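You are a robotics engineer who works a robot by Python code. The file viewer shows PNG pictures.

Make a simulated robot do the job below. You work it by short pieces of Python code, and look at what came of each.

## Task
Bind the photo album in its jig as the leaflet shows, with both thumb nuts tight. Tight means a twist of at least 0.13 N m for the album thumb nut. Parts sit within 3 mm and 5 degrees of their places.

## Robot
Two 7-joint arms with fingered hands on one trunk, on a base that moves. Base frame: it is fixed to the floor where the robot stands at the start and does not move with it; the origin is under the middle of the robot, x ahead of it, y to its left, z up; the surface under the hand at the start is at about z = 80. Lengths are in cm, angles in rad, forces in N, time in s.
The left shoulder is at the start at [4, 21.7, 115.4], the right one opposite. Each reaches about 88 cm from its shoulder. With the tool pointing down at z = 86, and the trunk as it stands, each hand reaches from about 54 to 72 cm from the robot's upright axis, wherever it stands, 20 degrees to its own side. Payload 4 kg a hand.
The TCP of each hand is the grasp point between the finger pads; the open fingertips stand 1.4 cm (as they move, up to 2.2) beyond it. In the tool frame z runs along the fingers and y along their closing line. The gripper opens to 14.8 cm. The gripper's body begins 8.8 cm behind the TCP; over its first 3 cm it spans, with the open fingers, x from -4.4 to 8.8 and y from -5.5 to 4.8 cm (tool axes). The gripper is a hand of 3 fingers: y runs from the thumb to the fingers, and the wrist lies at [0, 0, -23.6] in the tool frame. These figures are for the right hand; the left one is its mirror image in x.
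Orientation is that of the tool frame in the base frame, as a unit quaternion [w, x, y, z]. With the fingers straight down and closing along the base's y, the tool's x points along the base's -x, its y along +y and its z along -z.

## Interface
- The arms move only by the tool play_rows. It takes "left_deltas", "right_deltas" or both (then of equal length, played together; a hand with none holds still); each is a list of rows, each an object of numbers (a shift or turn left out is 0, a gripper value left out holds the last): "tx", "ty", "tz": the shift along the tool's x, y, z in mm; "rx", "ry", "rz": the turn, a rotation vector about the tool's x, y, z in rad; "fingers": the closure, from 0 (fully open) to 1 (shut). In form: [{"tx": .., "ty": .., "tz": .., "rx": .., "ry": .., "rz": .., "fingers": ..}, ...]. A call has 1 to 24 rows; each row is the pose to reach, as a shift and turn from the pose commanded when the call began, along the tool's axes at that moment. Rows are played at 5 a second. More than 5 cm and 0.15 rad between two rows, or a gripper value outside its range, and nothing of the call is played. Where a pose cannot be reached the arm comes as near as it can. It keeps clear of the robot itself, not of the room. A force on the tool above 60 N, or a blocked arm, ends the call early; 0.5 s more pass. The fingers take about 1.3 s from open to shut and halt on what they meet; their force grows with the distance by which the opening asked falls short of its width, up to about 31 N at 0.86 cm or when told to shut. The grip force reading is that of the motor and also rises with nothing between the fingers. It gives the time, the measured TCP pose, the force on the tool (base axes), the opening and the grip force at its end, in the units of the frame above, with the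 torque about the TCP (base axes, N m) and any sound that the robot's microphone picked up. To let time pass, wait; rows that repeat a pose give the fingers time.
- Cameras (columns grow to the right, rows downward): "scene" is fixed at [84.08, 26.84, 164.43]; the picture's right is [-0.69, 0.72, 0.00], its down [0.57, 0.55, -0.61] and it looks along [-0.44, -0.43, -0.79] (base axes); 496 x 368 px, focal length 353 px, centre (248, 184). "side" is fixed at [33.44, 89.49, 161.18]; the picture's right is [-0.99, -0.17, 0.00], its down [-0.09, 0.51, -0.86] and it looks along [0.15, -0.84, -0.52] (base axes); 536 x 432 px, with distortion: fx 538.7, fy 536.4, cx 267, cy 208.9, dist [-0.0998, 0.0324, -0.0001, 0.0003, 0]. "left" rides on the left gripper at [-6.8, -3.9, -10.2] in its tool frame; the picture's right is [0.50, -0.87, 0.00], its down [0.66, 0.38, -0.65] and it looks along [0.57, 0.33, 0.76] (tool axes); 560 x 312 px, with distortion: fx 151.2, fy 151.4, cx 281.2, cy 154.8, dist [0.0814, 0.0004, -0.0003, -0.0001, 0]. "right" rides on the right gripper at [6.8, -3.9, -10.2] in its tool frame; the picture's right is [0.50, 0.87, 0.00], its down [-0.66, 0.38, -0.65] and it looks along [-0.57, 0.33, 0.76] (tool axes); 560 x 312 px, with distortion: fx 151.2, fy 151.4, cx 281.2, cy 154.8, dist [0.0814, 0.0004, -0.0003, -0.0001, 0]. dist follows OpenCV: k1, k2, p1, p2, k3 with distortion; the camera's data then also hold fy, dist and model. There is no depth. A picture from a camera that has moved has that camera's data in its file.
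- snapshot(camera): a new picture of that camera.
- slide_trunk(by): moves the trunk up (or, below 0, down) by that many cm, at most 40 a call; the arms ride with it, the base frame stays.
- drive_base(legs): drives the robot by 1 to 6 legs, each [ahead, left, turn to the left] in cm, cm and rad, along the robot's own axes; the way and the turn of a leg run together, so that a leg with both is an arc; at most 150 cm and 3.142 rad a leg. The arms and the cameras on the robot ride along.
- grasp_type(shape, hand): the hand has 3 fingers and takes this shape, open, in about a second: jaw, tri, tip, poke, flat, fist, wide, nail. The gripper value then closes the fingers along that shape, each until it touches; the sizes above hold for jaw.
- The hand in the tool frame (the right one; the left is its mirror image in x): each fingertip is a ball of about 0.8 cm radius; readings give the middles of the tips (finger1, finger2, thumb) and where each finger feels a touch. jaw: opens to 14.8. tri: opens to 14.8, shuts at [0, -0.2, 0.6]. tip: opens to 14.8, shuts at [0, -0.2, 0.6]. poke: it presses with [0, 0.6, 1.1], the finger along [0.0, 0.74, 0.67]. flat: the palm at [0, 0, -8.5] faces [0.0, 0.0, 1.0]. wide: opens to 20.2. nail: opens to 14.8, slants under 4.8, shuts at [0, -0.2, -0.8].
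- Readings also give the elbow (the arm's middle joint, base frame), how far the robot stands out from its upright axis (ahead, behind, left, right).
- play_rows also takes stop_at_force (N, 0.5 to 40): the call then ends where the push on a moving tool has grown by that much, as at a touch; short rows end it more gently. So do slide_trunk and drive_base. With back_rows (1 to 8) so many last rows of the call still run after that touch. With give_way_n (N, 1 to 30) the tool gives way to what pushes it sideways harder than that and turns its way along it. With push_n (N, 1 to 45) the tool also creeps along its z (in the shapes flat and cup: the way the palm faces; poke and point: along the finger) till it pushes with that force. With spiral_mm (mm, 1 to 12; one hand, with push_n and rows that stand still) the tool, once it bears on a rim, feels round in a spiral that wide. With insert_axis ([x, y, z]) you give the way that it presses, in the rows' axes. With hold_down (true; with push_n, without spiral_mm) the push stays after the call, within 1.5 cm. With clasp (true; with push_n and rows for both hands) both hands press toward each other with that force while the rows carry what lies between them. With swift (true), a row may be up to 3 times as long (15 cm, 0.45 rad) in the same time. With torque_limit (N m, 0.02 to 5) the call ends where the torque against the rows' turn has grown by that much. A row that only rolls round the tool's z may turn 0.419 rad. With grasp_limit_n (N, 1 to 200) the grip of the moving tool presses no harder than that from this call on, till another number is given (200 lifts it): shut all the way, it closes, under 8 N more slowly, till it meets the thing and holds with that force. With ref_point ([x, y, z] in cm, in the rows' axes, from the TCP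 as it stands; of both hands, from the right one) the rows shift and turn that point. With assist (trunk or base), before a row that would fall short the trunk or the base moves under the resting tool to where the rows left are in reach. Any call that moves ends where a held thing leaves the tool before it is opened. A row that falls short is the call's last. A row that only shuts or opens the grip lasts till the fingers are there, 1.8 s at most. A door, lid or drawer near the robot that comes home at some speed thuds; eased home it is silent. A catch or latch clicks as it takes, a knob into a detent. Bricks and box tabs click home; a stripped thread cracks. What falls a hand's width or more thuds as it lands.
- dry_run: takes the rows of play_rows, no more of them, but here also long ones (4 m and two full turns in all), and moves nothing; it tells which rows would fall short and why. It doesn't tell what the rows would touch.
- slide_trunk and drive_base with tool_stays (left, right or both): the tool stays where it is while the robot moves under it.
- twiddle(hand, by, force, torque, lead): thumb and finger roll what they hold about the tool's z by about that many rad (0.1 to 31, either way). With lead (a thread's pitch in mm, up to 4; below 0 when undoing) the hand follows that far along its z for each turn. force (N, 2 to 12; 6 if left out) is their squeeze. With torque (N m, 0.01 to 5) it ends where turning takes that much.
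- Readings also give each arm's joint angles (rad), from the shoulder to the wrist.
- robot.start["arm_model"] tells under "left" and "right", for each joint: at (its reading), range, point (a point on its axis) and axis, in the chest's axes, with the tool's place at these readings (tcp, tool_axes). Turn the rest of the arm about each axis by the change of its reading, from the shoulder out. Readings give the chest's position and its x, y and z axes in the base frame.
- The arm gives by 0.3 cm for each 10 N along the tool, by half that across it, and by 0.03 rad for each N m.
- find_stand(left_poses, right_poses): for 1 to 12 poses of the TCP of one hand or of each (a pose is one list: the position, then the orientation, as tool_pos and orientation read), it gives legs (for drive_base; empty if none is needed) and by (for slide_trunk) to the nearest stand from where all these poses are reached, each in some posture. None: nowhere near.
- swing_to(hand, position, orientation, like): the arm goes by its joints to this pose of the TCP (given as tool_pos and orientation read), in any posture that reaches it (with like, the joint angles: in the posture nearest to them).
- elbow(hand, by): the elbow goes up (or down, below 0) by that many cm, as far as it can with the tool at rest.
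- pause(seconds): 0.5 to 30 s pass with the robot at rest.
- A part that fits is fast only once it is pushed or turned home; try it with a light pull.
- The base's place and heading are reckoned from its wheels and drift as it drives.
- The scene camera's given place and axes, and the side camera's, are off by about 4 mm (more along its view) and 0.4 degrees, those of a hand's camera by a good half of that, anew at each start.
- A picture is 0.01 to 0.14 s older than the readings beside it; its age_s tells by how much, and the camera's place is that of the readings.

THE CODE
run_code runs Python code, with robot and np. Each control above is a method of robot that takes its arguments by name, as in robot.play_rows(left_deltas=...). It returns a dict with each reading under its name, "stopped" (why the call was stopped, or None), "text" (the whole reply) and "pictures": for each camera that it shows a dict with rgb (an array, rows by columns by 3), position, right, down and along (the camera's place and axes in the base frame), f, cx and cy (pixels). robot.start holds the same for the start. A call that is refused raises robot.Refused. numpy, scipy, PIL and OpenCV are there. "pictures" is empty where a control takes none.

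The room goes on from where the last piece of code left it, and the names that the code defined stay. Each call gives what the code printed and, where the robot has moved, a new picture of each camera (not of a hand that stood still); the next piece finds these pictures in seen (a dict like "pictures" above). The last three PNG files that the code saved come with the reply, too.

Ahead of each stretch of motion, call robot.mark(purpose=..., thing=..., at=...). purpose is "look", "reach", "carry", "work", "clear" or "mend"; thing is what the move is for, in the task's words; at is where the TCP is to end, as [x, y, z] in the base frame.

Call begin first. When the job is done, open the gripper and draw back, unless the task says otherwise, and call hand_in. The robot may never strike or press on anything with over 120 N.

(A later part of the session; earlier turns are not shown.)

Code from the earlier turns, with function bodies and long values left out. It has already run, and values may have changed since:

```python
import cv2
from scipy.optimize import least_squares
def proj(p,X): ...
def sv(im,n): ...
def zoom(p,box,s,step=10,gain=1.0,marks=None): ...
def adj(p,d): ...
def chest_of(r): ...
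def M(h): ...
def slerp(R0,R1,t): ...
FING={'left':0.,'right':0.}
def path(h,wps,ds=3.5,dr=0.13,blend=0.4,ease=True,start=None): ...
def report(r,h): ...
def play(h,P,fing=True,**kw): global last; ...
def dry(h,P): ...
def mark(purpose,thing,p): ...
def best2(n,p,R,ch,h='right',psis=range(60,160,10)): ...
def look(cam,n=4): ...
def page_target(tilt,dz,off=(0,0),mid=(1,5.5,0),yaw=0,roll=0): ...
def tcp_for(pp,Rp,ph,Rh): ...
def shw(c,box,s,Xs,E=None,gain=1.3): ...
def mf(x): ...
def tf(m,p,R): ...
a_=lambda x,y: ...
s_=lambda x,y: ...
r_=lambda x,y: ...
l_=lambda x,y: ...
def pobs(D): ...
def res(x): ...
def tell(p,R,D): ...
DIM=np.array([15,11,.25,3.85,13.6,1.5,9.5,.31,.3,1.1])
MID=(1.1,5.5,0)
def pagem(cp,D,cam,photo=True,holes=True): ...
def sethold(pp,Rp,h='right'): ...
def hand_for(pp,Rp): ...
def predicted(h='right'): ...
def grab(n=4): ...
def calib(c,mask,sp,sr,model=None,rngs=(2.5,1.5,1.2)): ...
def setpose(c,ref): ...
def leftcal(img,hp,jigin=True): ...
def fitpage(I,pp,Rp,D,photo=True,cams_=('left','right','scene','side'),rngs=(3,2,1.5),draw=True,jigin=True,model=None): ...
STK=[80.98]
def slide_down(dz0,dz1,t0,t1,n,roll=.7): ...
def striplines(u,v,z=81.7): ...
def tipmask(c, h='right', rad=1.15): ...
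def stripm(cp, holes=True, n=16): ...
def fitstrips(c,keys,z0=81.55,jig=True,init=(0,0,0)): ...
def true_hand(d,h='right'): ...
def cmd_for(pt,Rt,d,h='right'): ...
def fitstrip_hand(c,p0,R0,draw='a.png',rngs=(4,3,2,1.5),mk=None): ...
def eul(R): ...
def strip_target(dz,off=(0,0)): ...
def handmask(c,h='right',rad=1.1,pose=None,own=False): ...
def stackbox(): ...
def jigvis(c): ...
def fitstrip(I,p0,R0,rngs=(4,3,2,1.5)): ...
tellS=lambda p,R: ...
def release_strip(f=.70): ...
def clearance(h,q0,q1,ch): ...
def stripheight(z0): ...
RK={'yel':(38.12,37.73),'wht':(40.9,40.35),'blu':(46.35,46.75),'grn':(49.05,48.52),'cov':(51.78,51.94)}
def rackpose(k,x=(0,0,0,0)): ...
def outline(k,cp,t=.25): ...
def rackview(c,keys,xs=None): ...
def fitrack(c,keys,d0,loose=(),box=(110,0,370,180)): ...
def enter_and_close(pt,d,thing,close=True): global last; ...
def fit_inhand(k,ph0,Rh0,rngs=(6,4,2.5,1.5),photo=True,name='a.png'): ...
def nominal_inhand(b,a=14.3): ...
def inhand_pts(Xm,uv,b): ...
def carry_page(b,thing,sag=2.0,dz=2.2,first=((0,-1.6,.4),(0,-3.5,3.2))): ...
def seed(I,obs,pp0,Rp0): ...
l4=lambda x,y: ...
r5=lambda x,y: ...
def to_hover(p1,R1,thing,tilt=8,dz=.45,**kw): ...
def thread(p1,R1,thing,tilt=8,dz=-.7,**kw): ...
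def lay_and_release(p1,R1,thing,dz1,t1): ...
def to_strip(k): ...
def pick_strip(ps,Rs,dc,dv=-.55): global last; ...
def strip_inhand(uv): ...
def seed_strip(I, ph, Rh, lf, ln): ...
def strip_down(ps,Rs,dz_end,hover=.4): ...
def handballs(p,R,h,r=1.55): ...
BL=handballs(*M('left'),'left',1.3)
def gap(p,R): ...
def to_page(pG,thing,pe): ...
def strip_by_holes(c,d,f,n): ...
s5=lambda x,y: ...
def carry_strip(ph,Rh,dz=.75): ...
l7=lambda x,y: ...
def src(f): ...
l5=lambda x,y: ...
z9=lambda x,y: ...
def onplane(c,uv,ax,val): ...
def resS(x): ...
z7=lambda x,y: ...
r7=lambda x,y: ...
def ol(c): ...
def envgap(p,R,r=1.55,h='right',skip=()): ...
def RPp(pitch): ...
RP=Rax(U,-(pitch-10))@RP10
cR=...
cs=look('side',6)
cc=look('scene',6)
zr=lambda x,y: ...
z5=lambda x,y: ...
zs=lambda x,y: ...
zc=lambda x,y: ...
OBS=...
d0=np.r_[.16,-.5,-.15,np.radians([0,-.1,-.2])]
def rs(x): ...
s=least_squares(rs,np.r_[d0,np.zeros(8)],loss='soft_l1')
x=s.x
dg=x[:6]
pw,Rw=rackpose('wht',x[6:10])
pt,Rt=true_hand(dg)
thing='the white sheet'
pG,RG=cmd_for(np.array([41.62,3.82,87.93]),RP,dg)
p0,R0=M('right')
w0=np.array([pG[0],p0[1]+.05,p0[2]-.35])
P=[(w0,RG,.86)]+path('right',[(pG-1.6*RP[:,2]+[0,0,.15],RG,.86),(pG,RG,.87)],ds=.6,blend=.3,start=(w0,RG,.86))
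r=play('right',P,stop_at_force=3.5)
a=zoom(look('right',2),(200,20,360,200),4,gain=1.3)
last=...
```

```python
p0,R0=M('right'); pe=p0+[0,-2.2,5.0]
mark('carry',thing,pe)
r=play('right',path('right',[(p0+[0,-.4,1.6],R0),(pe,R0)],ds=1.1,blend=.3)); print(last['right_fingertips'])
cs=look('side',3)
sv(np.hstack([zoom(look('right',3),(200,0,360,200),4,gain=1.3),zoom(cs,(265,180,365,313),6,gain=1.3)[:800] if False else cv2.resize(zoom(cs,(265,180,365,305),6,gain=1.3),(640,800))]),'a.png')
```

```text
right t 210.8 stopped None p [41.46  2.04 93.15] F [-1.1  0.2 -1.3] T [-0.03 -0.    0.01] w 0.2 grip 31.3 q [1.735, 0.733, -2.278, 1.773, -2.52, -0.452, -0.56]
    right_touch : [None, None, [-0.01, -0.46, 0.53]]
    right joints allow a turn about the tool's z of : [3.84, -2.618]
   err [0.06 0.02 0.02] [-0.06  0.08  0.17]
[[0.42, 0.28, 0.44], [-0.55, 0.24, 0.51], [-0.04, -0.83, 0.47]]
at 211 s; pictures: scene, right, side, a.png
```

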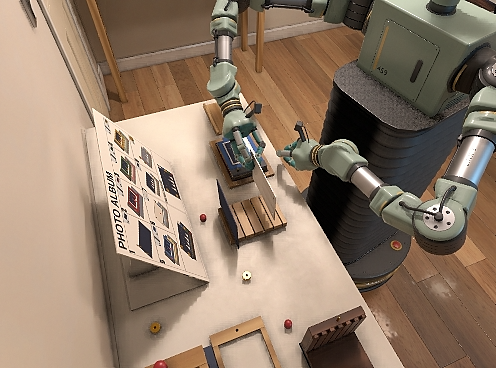

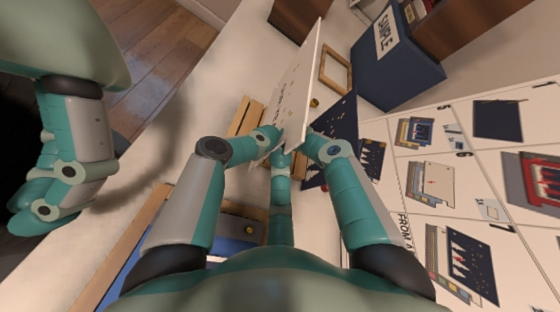

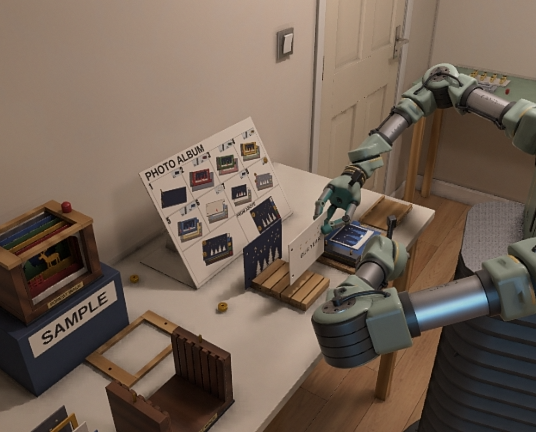

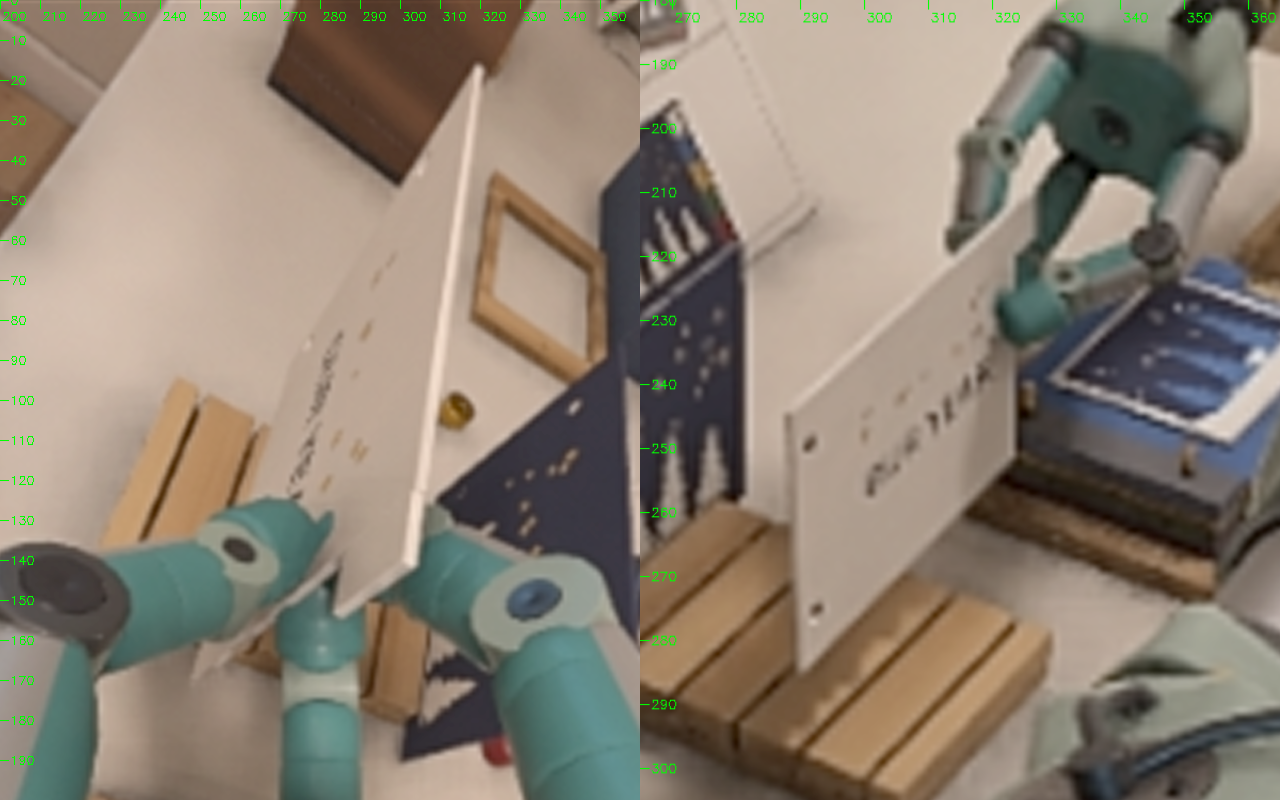

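```python
r4=lambda x,y:(200+x/4,y/4); s6=lambda x,y:(265+(x-640)/6.4,180+y/6.4)
pr,Rr=M('right'); ph,Rh=nominal_inhand(7.0,14.2)
I={'left':look('left',1),'right':adj(look('right',2),np.r_[.18,-.4,-.12,0,0,0]),'side':cs}
p1,R1=seed(I,{'right':[((0,11,0),r4(480,66)),((16.2,11,0),r4(412,565)),((16.2,8.8,0),r4(338,613)),((15,0,0),r4(192,678)),((1.1,9,.1),r4(421,165)),((1.1,2,.1),r4(306,346))],'side':[((0,11,0),s6(790,414)),((0,0,0),s6(802,675)),((1.1,9,.1),s6(810,443)),((1.1,2,.1),s6(817,611))]},pr+Rr@ph,Rr@Rh)
print('rel',eul(R1@(Rr@Rh).T),(p1+R1@[14.2,7,0]-(pr+Rr@(ph+Rh@[14.2,7,0]))).round(2))
ph,Rh=Rr.T@(p1-pr),Rr.T@R1   # includes the reading's bias
pH,RH=tcp_for(*page_target(8,1.8,mid=MID),ph,Rh); print(pH.round(2),best2('pre',pH,RH,chest_of(last),psis=range(90,150,5)))
zt=95.5
P=path('right',[((pr[0],-8,zt-.5),Rr),((pr[0],-17,zt),Rr),(pH,RH)],ds=3.2,dr=.135,blend=.25)
cor=np.array([[0,0,0],[0,11,0],[15,0,0],[16.2,11,0],[7,0,0],[1.1,2,0],[1.1,9,0]])
for a in P: 
    W=(ph+cor@Rh.T)@a[1].T+a[0]; i=W[:,2].argmin(); print(a[0].round(1),'low',W[i].round(1),gap(a[0],a[1])[0],round(float(np.linalg.norm(W[:,None]-BL[0][None],axis=2).min()),1))
ok=dry('right',P)
```

```text
seed res [-0.2  0.6  0.1 -0.3 -0.2  0.2  0.1  0.8  0.5 -0.4 -0.1 -1.3 -0.1 -0.8 -0.2  0.2  0.2  0.1  0.1  0.4]
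rel [-0.2  3.3  0.9] [ 0.19 -0.3  -0.39]
[ 41.98 -17.62  88.56] (np.float64(0.45), 125, array([ 1.361,  0.818, -2.117,  0.947, -2.403, -1.896,  1.53 ]), array([ 28.035, -42.554, 108.382]))
[41.5  0.3 93.5] low [40.7 14.6 85.8] 7.1 10.8
[41.5 -2.7 94. ] low [40.7 11.6 86.4] 8.1 10.5
[41.5 -5.7 94.6] low [40.7  8.6 86.9] 9.4 11.0
[41.5 -8.7 95. ] low [40.7  5.6 87.4] 10.7 10.3
[ 41.5 -11.7  95.2] low [40.7  2.6 87.6] 12.4 10.3
[ 41.5 -14.8  95.4] low [40.7 -0.5 87.7] 14.4 10.3
[ 41.5 -17.   95.1] low [40.2 -2.8 87.5] 16.1 9.5
[ 41.5 -17.1  94.5] low [39.4 -2.9 86.9] 16.0 8.8
[ 41.6 -17.1  94. ] low [38.7 -3.  86.5] 15.9 8.2
[ 41.6 -17.2  93.4] low [37.9 -3.1 86.2] 15.8 7.5
[ 41.7 -17.2  92.8] low [37.2 -3.2 86. ] 15.8 6.9
[ 41.7 -17.3  92.2] low [36.6 -3.2 85.9] 15.8 6.4
[ 41.8 -17.3  91.6] low [36.  -3.3 85.8] 15.8 5.9
[ 41.8 -17.4  91. ] low [35.5 -3.3 85.9] 15.8 5.4
[ 41.8 -17.5  90.4] low [35.1 -3.4 85.9] 15.8 5.0
[ 41.9 -17.5  89.8] low [34.8 -3.4 86.1] 15.7 4.6
[ 41.9 -17.6  89.3] low [34.6 -3.4 86.3] 15.6 4.4
[ 42.  -17.6  88.8] low [34.4 -3.4 86.5] 15.5 4.2
[ 42.  -17.6  88.6] low [34.4 -3.4 86.5] 15.5 4.1
dry: 19 every row is in reach
at 211 s; pictures: scene, side
```

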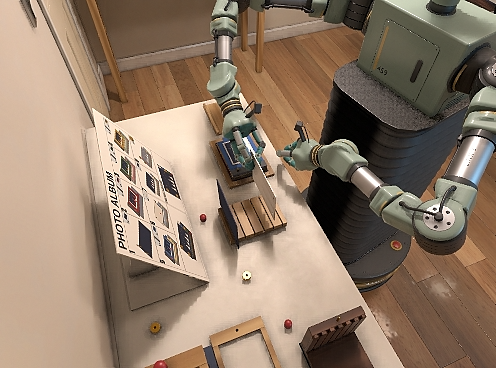

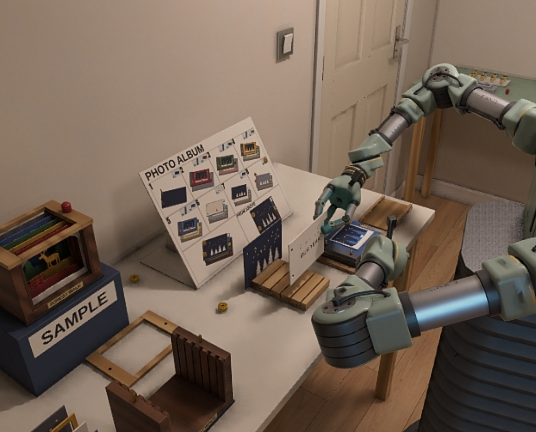

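```python
Rm=slerp(Rr,RH,.55)
P=path('right',[((pr[0],-8,95.2),Rr),((pr[0],-16.5,95.8),slerp(Rr,RH,.06)),((41.8,-17.4,93.0),Rm),(pH,RH)],ds=3.2,dr=.135,blend=.25)
print(min(((ph+cor@Rh.T)@a[1].T+a[0])[:,2].min() for a in P[4:]).round(1),len(P))
if dry('right',P):
    mark('carry',thing,pH); play('right',P); print(last['right_fingertips'])
I=grab(5); pr,Rr=M('right')
sv(zoom(I['right'],(200,0,370,210),5,gain=1.2),'a.png'); sv(zoom(I['left'],(0,0,290,180),4,gain=1.1),'b.png')
```

```text
86.5 18
dry: 18 every row is in reach
right t 214.9 stopped None p [ 42.03 -17.77  88.54] F [0.4 0.4 0. ] T [0.   0.02 0.04] w 0.18 grip 31.2 q [1.435, 0.815, -2.262, 1.004, -2.328, -1.864, 1.449]
    right_touch : [None, None, [-0.01, -0.34, 0.56]]
    right joints allow a turn about the tool's z of : [1.571, -4.712]
   err [ 0.05 -0.15 -0.02] [ 0.28 -0.38 -0.24]
[[0.42, 0.28, 0.44], [-0.55, 0.24, 0.51], [-0.04, -0.83, 0.47]]
at 215 s; pictures: scene, right, side, a.png, b.png
```

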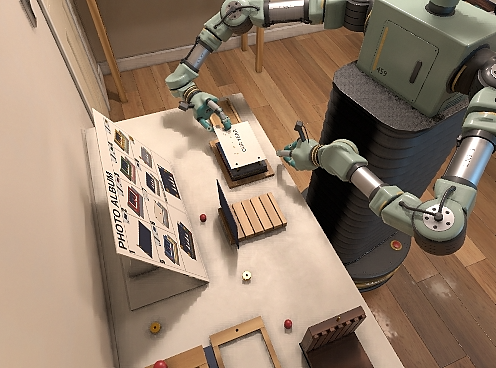

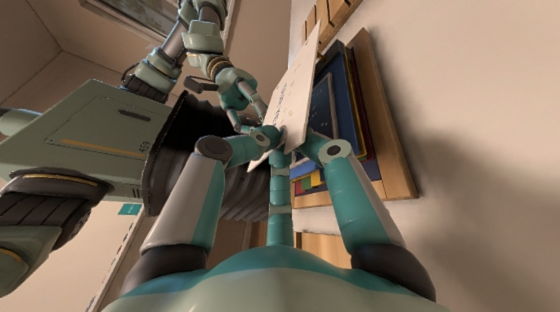

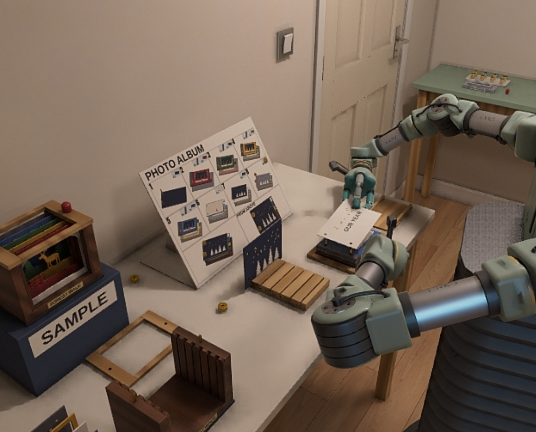

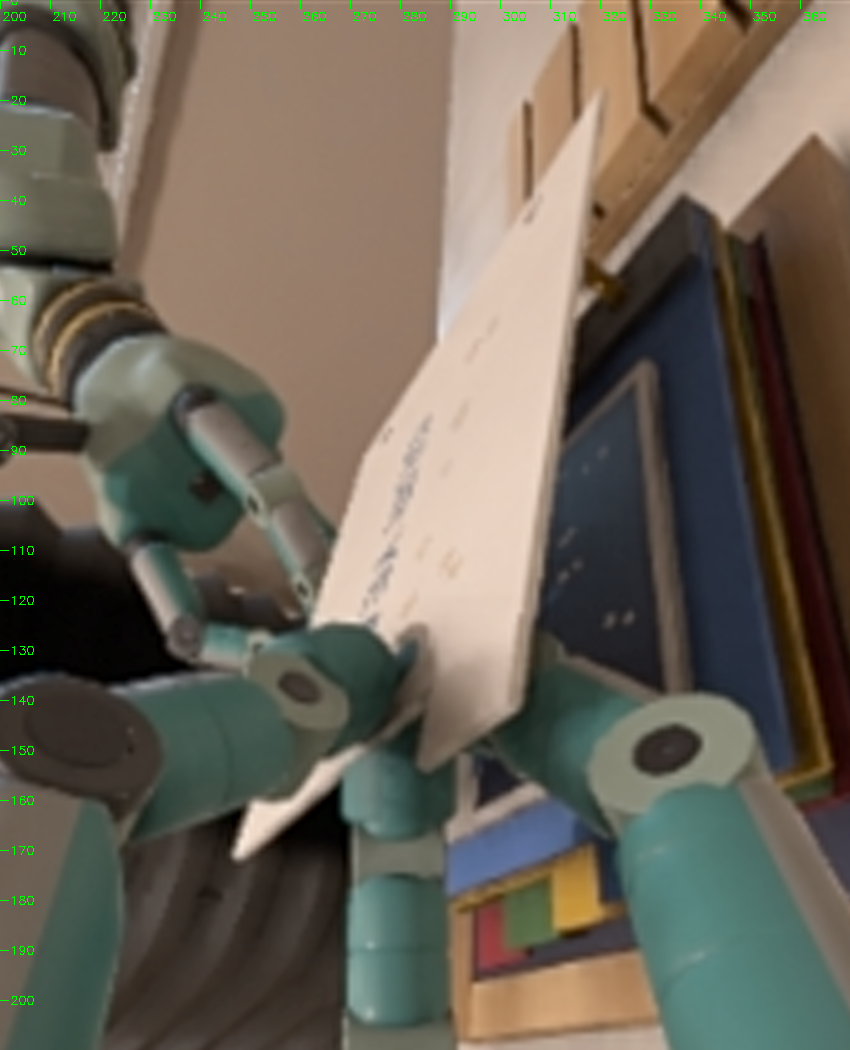

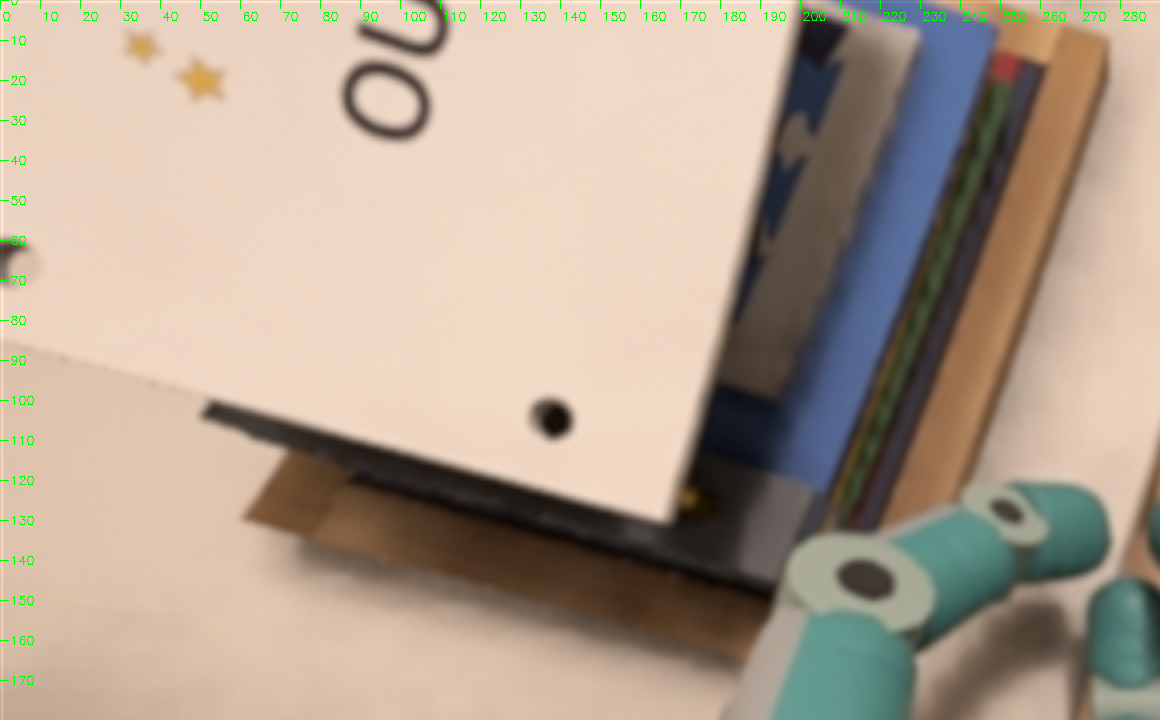

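```python
p1,R1=seed(I,{'left':[((1.1,2,.125),l4(551,417)),((0,0,.125),l4(668,522)),((1.1,9,.125),l4(6,261))],'right':[((0,11,0),r5(601,90)),((16.2,11,0),r5(518,706)),((16.2,8.8,0),r5(424,770)),((15,0,0),r5(236,857)),((1.1,9,.1),r5(532,212)),((1.1,2,.1),r5(387,435)),((0,0,.1),r5(361,460))]},pr+Rr@ph,Rr@Rh)
tell(p1,R1,DIM)
p1,R1,C=fitpage(I,p1,R1,DIM,photo=False,rngs=(2,1.5,1.3))
c=look('side',16); sv(zoom(c,(135,110,300,290),7,gain=1.3),'b.png')
```

```text
seed res [ 0.5  0.3 -0.7  0.   0.  -0.3  0.2  0.6  0.2 -0.5 -0.4  0.1  0.3  0.9 -0.1 -0.1 -0.6 -0.   0.1 -0.6]
holes - tips (far, near): [[0.22, -0.04, 1.67], [0.2, -0.19, 1.58]] tilt 9.0 roll -0.7 yaw 1.1
left cal [0.02 0.01 0.03] [-0.01 -0.02  0.05] 34 0.11 tips [[57.4, 88.1], [162.1, 119.7]]
fit n 214 med 0.24 inl 0.91 dR [-0.04 -0.4   0.04] [-0.13  0.43 -0.77]
holes - tips (far, near): [[0.33, -0.05, 1.56], [0.31, -0.2, 1.53]] tilt 9.5 roll -0.3 yaw 1.1
at 215 s; pictures: a.png, b.png
```

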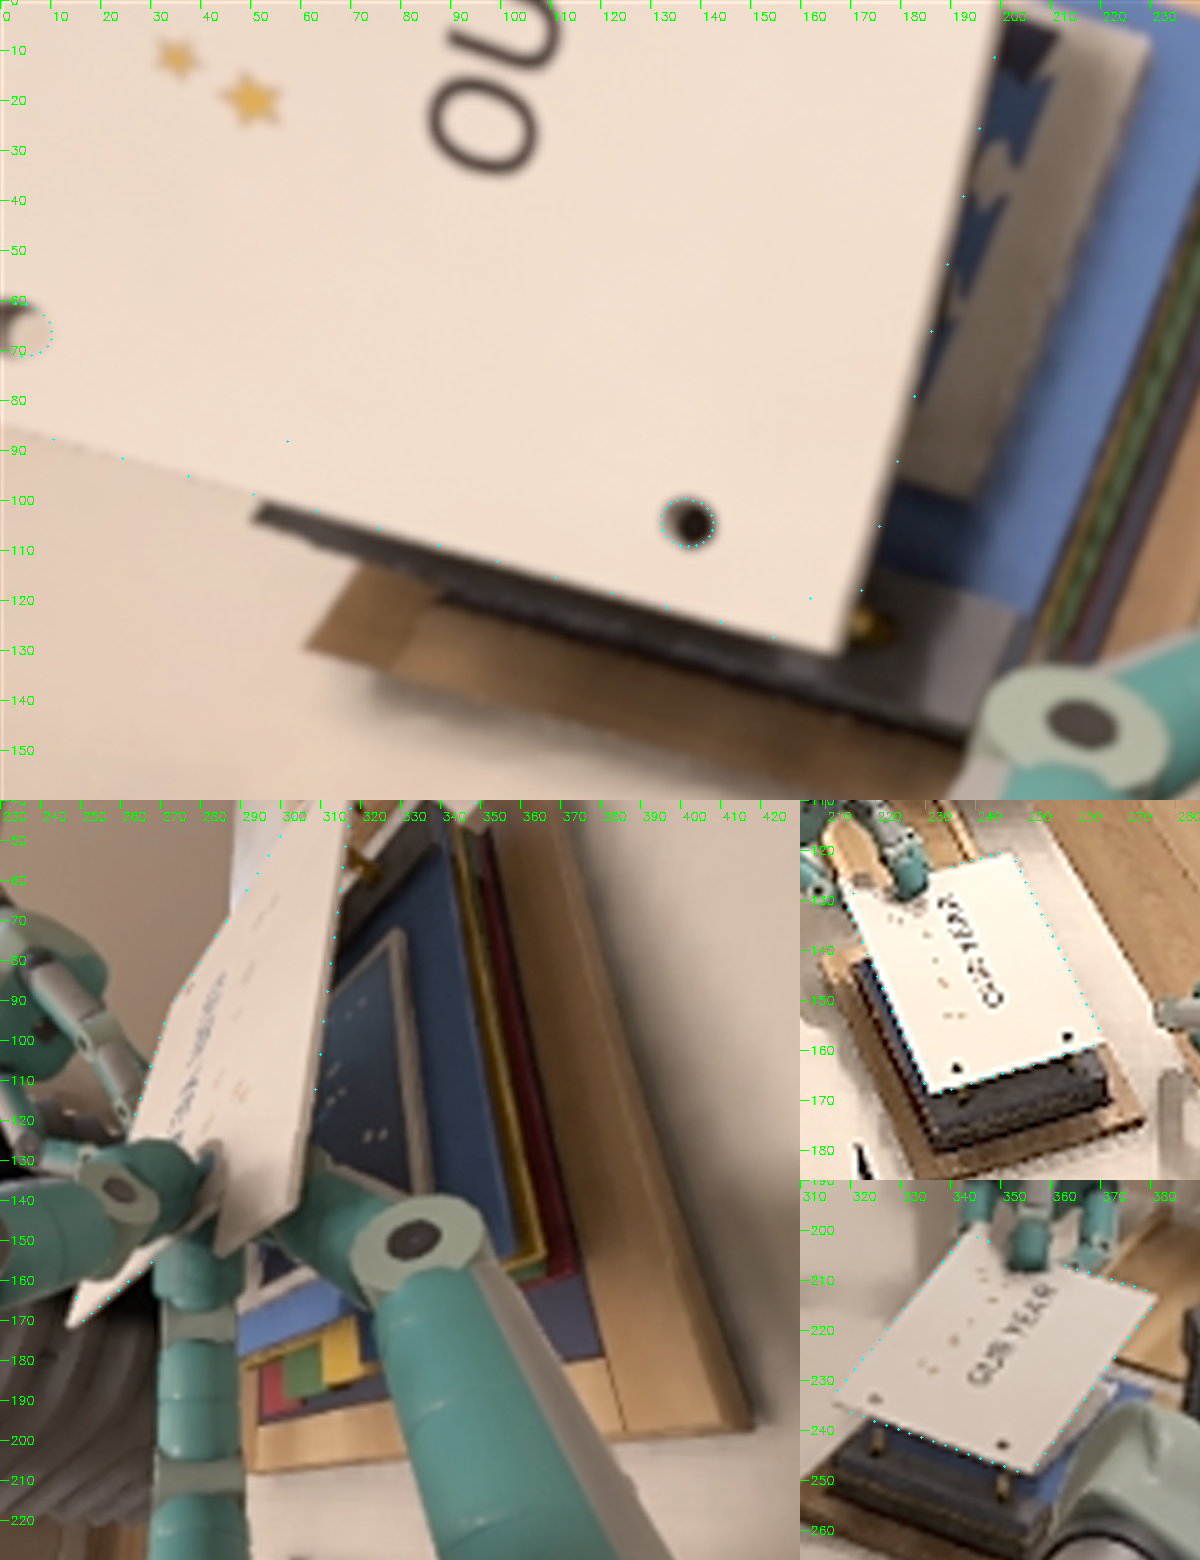

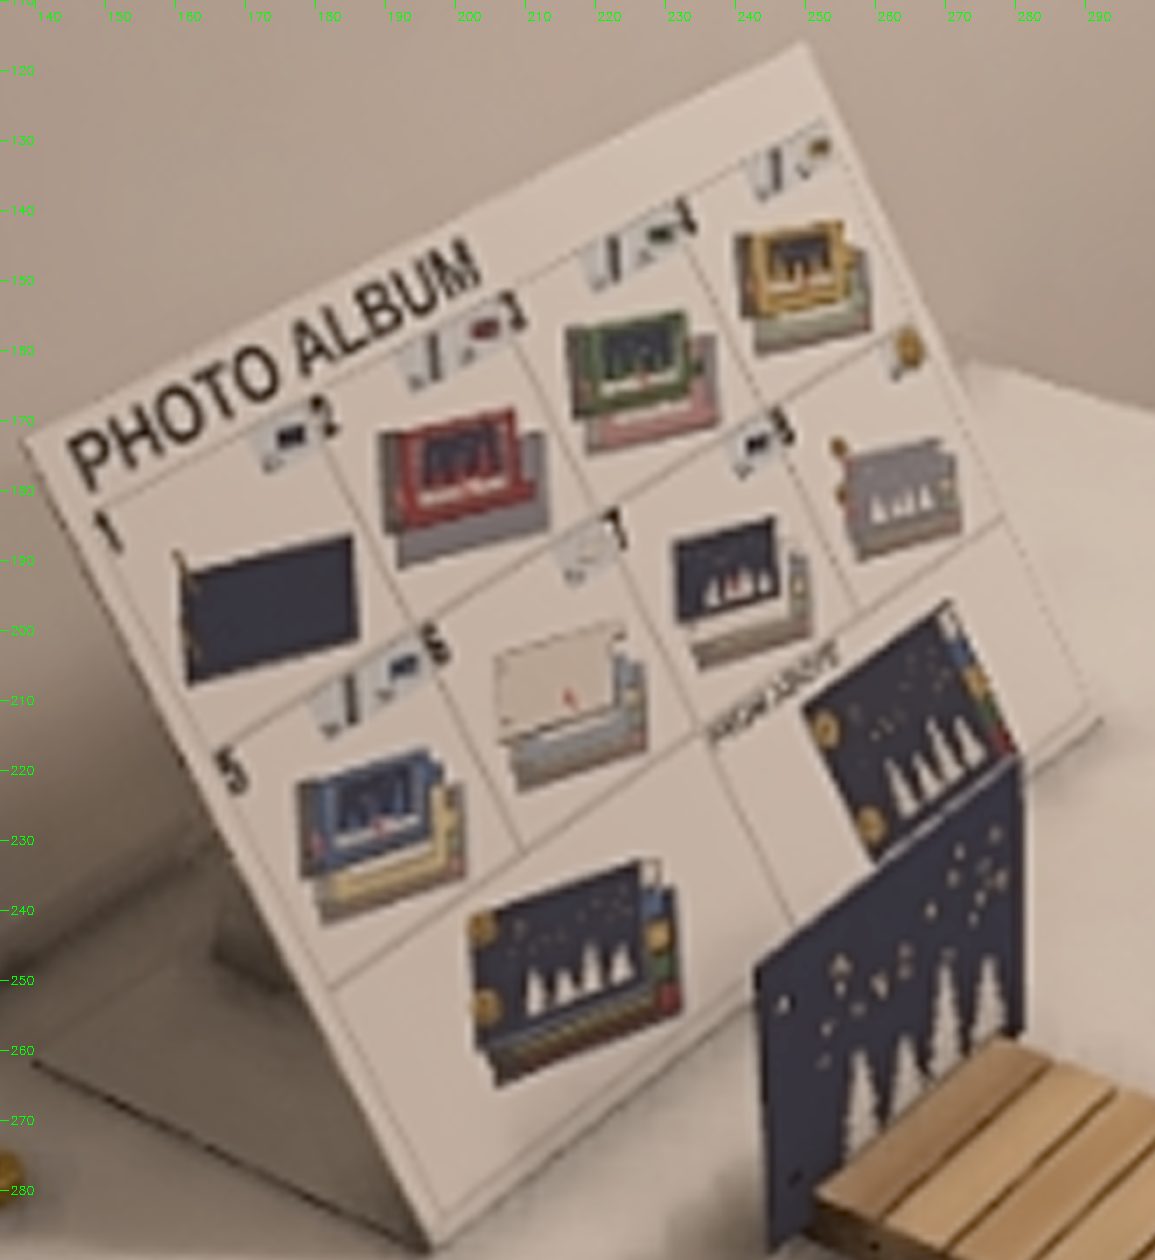

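```python
p1=p1+[-.06,0,.04]
sethold(p1,R1); pH,RH=hand_for(*page_target(8,.45,mid=MID))
mark('carry',thing,pH)
play('right',path('right',[(pH,RH)],ds=.6,dr=.022))
I=grab(6); tell(*predicted(),DIM)
sv(zoom(I['left'],(0,50,200,150),7,gain=1.0),'a.png')
```

```text
right t 216.0 stopped None p [ 41.46 -17.74  87.06] F [-0.2  0.1 -0.8] T [-0.02  0.    0.  ] w 0.18 grip 30.5 q [1.391, 0.813, -2.251, 0.993, -2.311, -1.859, 1.412]
    right_touch : [None, None, [0.02, -0.44, 0.51]]
    right joints allow a turn about the tool's z of : [1.571, -4.712]
   err [-0.06 -0.01  0.02] [-0.33 -0.01  0.14]
holes - tips (far, near): [[-0.08, -0.01, 0.39], [-0.1, -0.04, 0.39]] tilt 8.3 roll -0.0 yaw 0.1
at 216 s; pictures: scene, right, side, a.png
```

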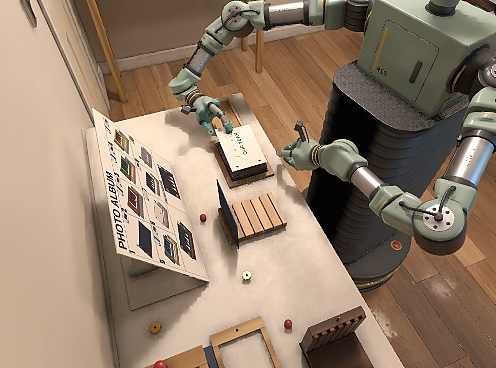

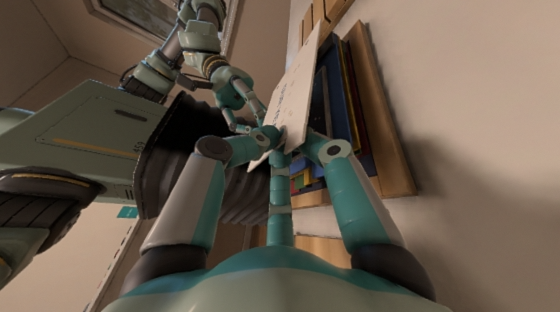

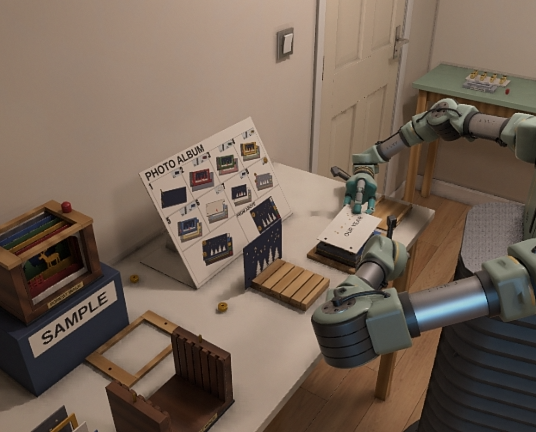

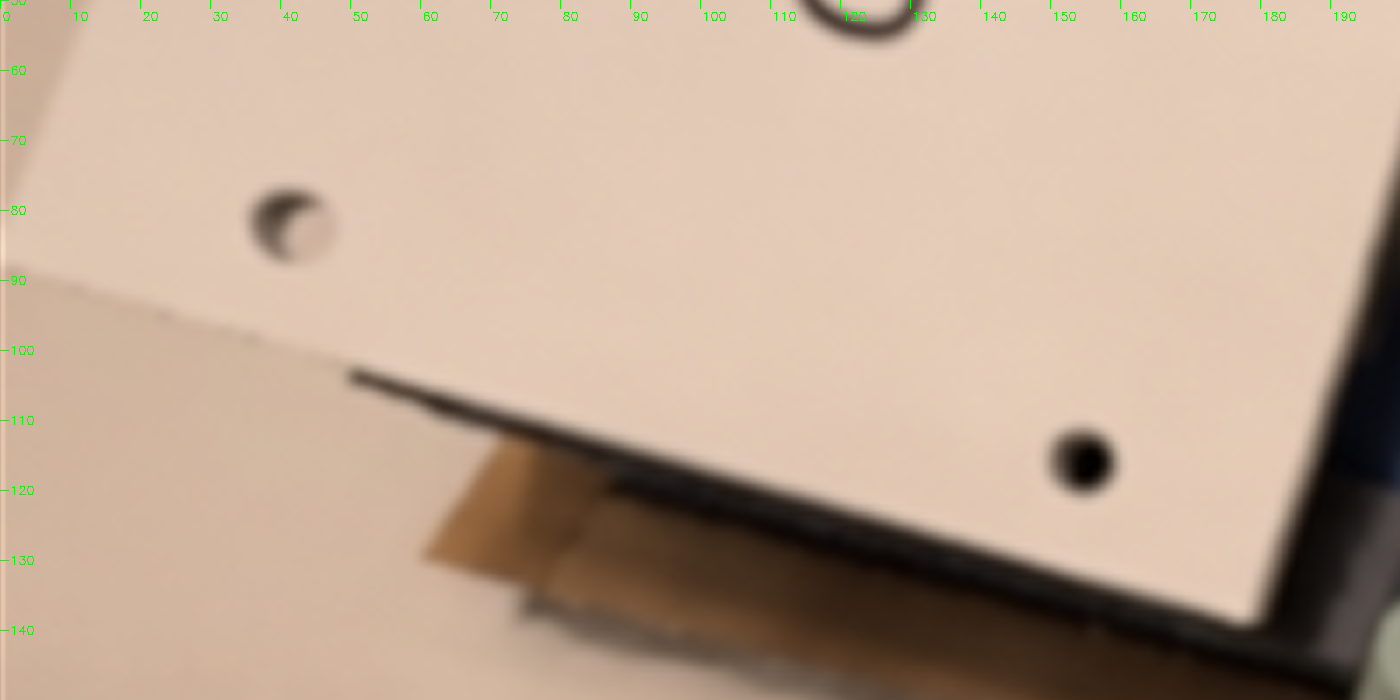

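```python
obs={'left':[((1.1,2,.125),l7(1083,461)),((0,0,.125),l7(1256,626)),((1.1,9,.125),l7(292,226))],'right':[((0,11,0),r5(601,90)),((16.2,11,0),r5(518,706)),((16.2,8.8,0),r5(424,770)),((15,0,0),r5(236,857)),((1.1,9,.1),r5(532,212)),((1.1,2,.1),r5(387,435)),((0,0,.1),r5(361,460))]}
pa,Ra=seed(I,obs,*predicted()); tell(pa,Ra,DIM)
p1,R1,C=fitpage(I,pa,Ra,DIM,photo=False,rngs=(1.5,1.3))
```

```text
seed res [ 0.6  0.4 -0.6  0.   0.  -0.4  0.2  0.6  0.2 -0.5 -0.4  0.1  0.2  0.9 -0.  -0.1 -0.6 -0.   0.  -0.6]
holes - tips (far, near): [[0.08, -0.01, 0.45], [0.05, -0.01, 0.39]] tilt 7.8 roll -0.4 yaw -0.1
left cal [0.02 0.02 0.03] [-0.02 -0.    0.02] 34 0.16 tips [[57.0, 88.0], [161.9, 119.6]]
fit n 232 med 0.21 inl 0.89 dR [ 0.06 -0.39 -0.02] [-0.04  0.72 -0.83]
holes - tips (far, near): [[0.14, 0.01, 0.39], [0.12, -0.01, 0.41]] tilt 8.3 roll 0.1 yaw 0.1
at 216 s; pictures: a.png
```

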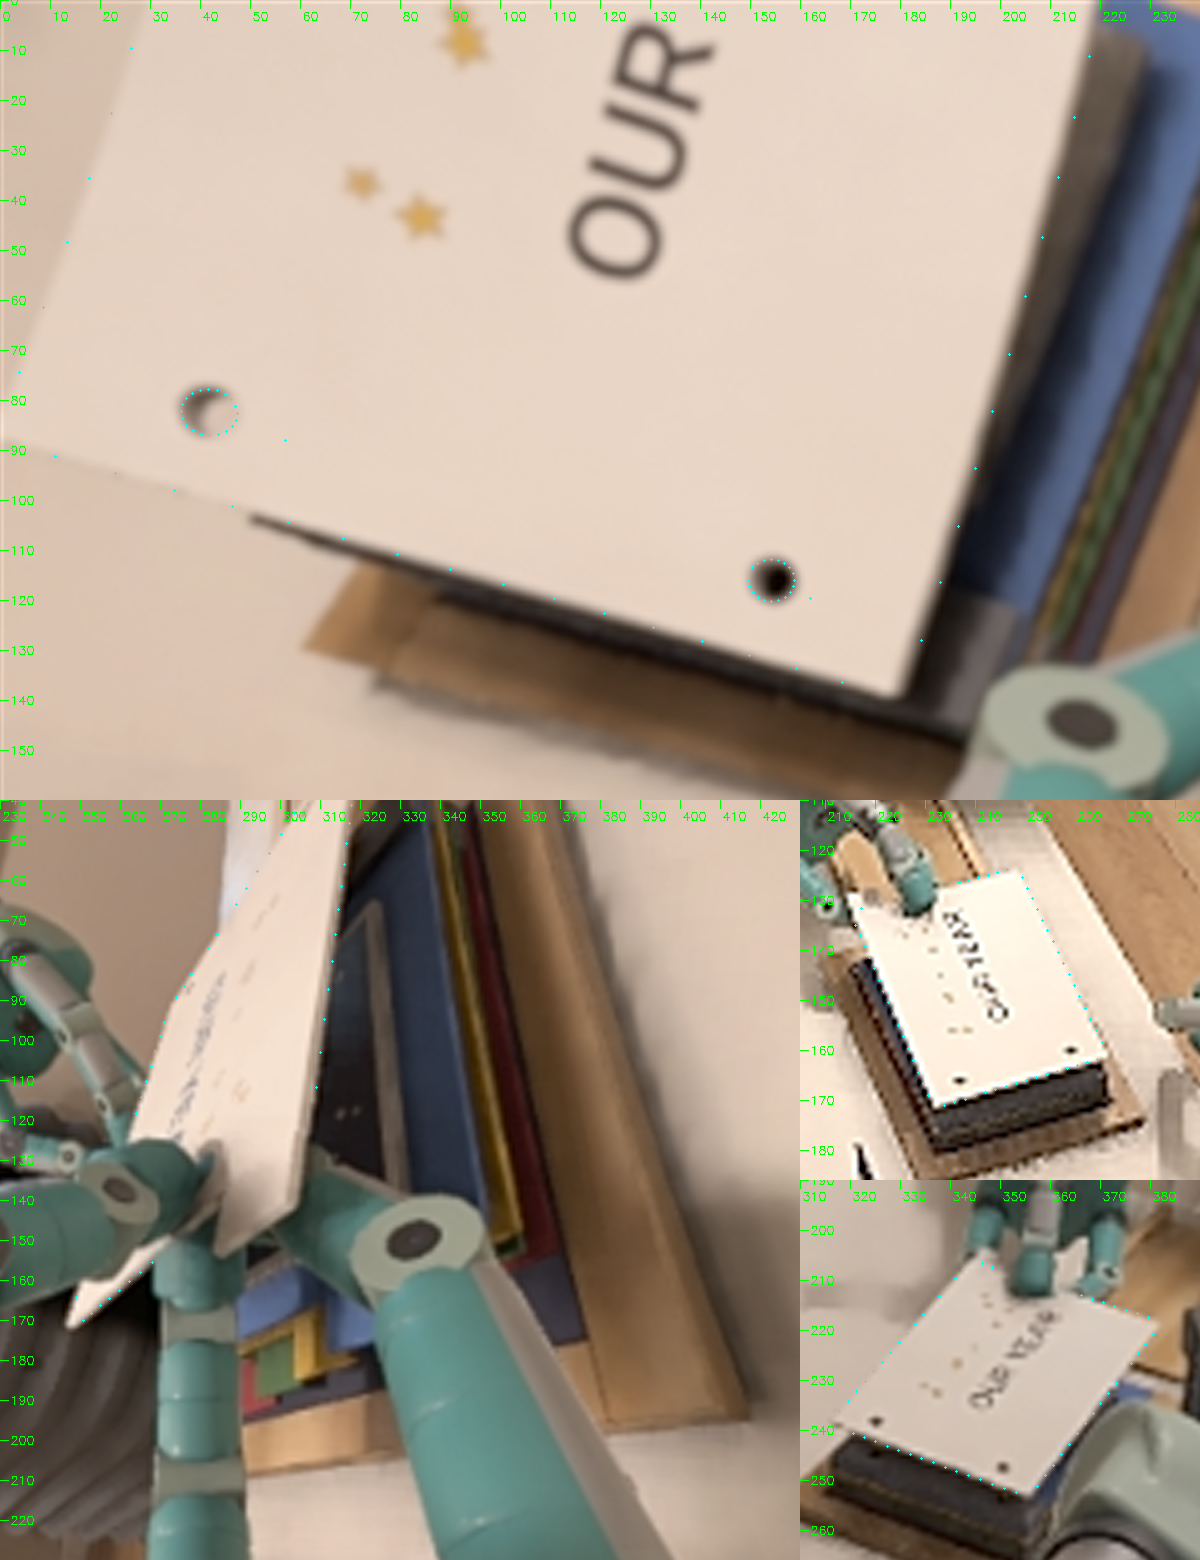

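```python
p1,R1,C=thread(p1+[.01,.01,0],R1,thing,dz=-.65,photo=False)
```

```text
right t 217.5 stopped None p [ 41.37 -17.69  86.13] F [-0.6  0.9  0. ] T [-0.02 -0.01  0.  ] w 0.18 grip 30.8 q [1.372, 0.806, -2.25, 0.979, -2.307, -1.862, 1.407]
    right_touch : [None, None, [0.01, -0.37, 0.5]]
    right joints allow a turn about the tool's z of : [1.571, -4.712]
   err [ 0.07  0.04 -0.06] [0.41 0.28 0.12]
holes - tips (far, near): [[0.04, 0.07, -0.62], [0.02, 0.04, -0.59]] tilt 8.6 roll 0.3 yaw 0.1
left cal [0.03 0.03 0.03] [-0.02  0.01  0.02] 34 0.06 tips [[57.1, 87.8], [162.0, 119.5]]
fit n 234 med 0.19 inl 0.88 dR [ 0.14 -0.3  -0.08] [ 0.25  1.23 -0.28]
holes - tips (far, near): [[0.0, -0.01, -0.49], [-0.02, -0.03, -0.4]] tilt 8.3 roll 0.7 yaw -0.0
at 217 s; pictures: scene, right, side, a.png
```

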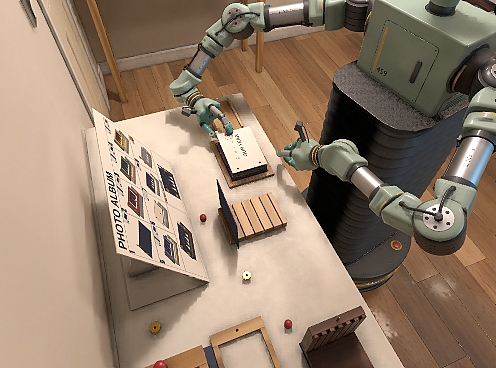

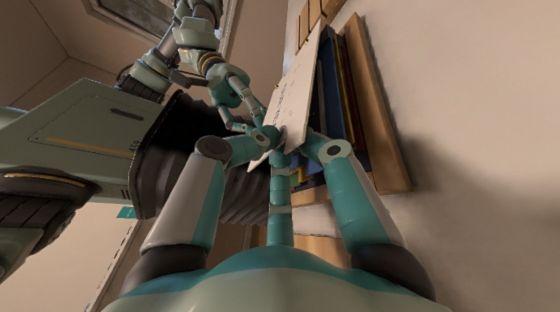

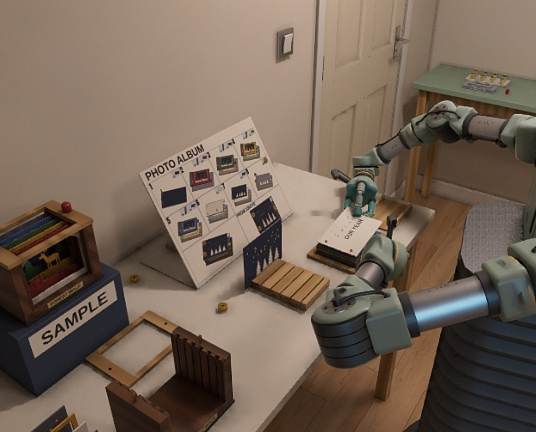

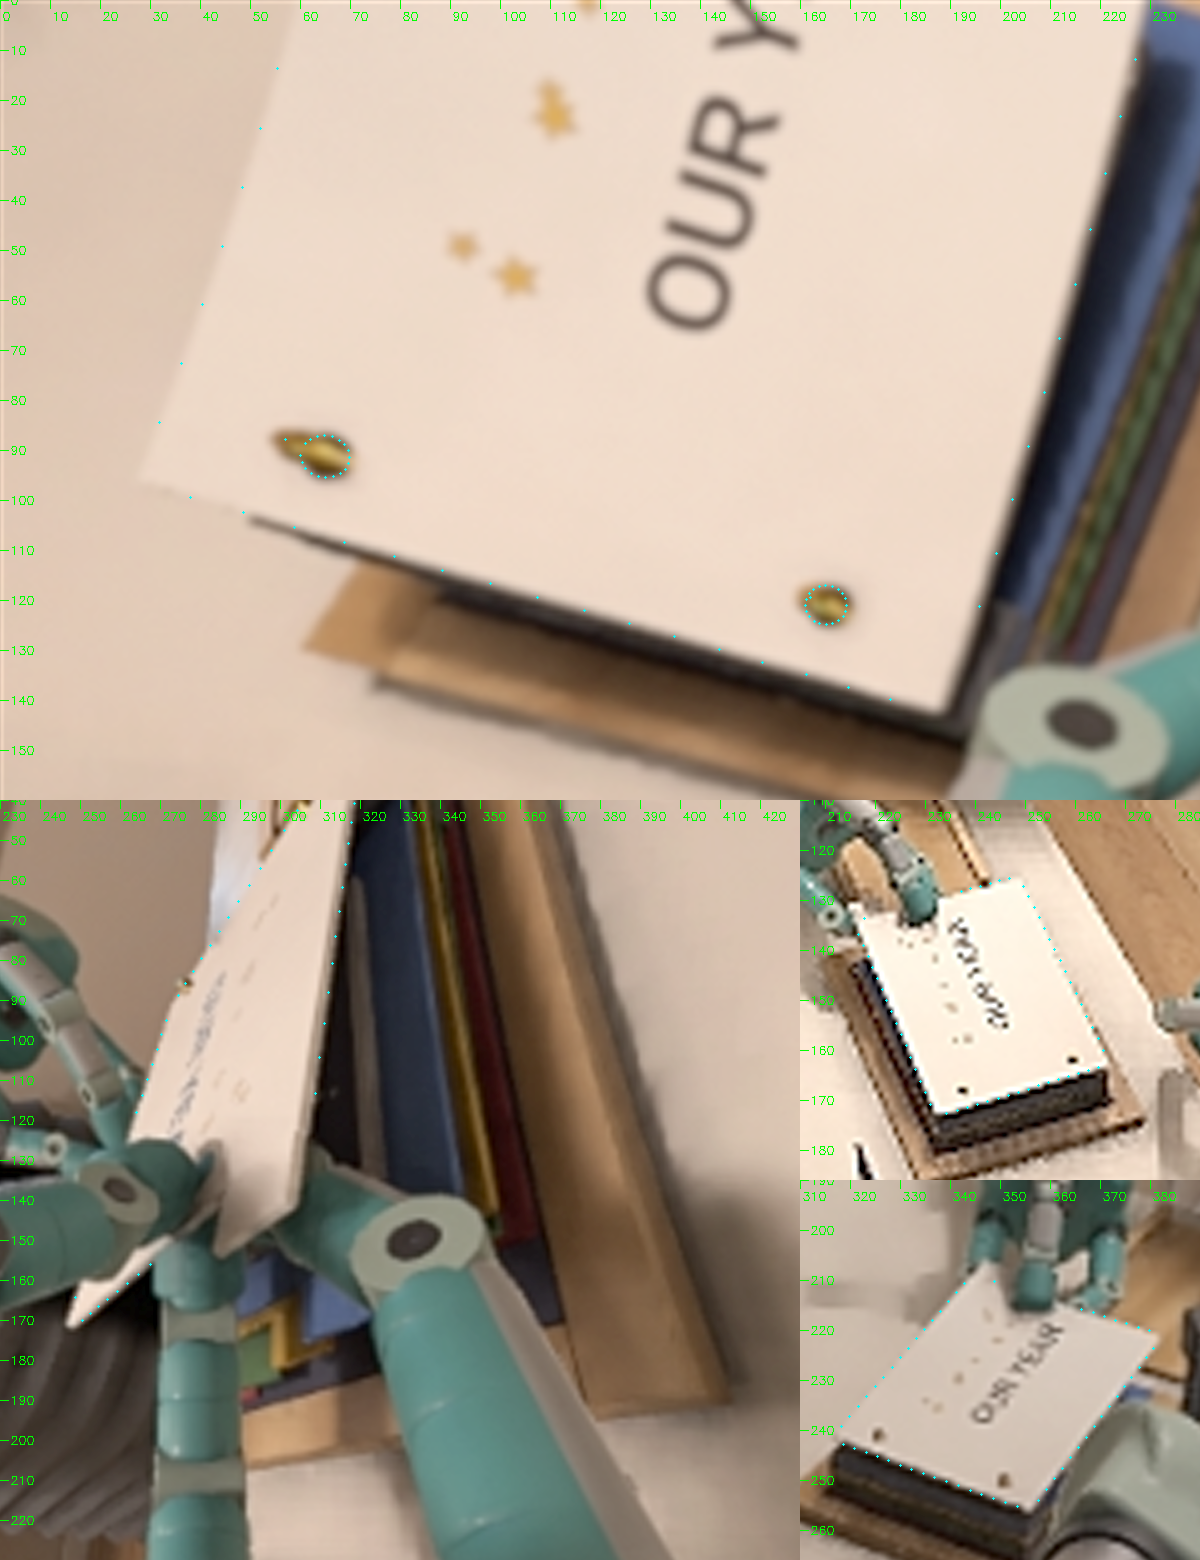

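```python
ok=lay_and_release(p1,R1,thing,-1.0,9); print(ok)
STK[0]=83.65; RK.pop('wht',None)
cs=look('side',10); cc=look('scene',6)
sv(np.hstack([shw(cs,(232,210,292,295),12,ol(cs))]),'a.png')
```

```text
TCP [ 41.4 -17.6  85.7] palm [ 44.7 -26.3  87.2]
right t 218.3 stopped None p [ 41.59 -17.83  85.92] F [-0.1 -0.   0.2] T [-0.03  0.02 -0.03] w 0.18 grip 31.5 q [1.368, 0.799, -2.253, 0.97, -2.314, -1.859, 1.403]
    right_touch : [None, None, [0.02, -0.41, 0.5]]
    right joints allow a turn about the tool's z of : [1.571, -4.712]
   err [ 0.2  -0.18  0.2 ] [ 0.17 -0.11  0.04]
right t 221.7 stopped None p [ 43.55 -22.66  91.03] F [0.2 0.8 0. ] T [ 0.03 -0.01  0.01] w 3.94 grip 0.0 q [1.429, 0.853, -2.21, 0.85, -2.236, -2.103, 1.641]
    right joints allow a turn about the tool's z of : [1.396, -5.061]
   err [ 0.01  0.24 -0.24] [0. 0. 0.]
True
at 222 s; pictures: scene, right, side, b.png, a.png
```

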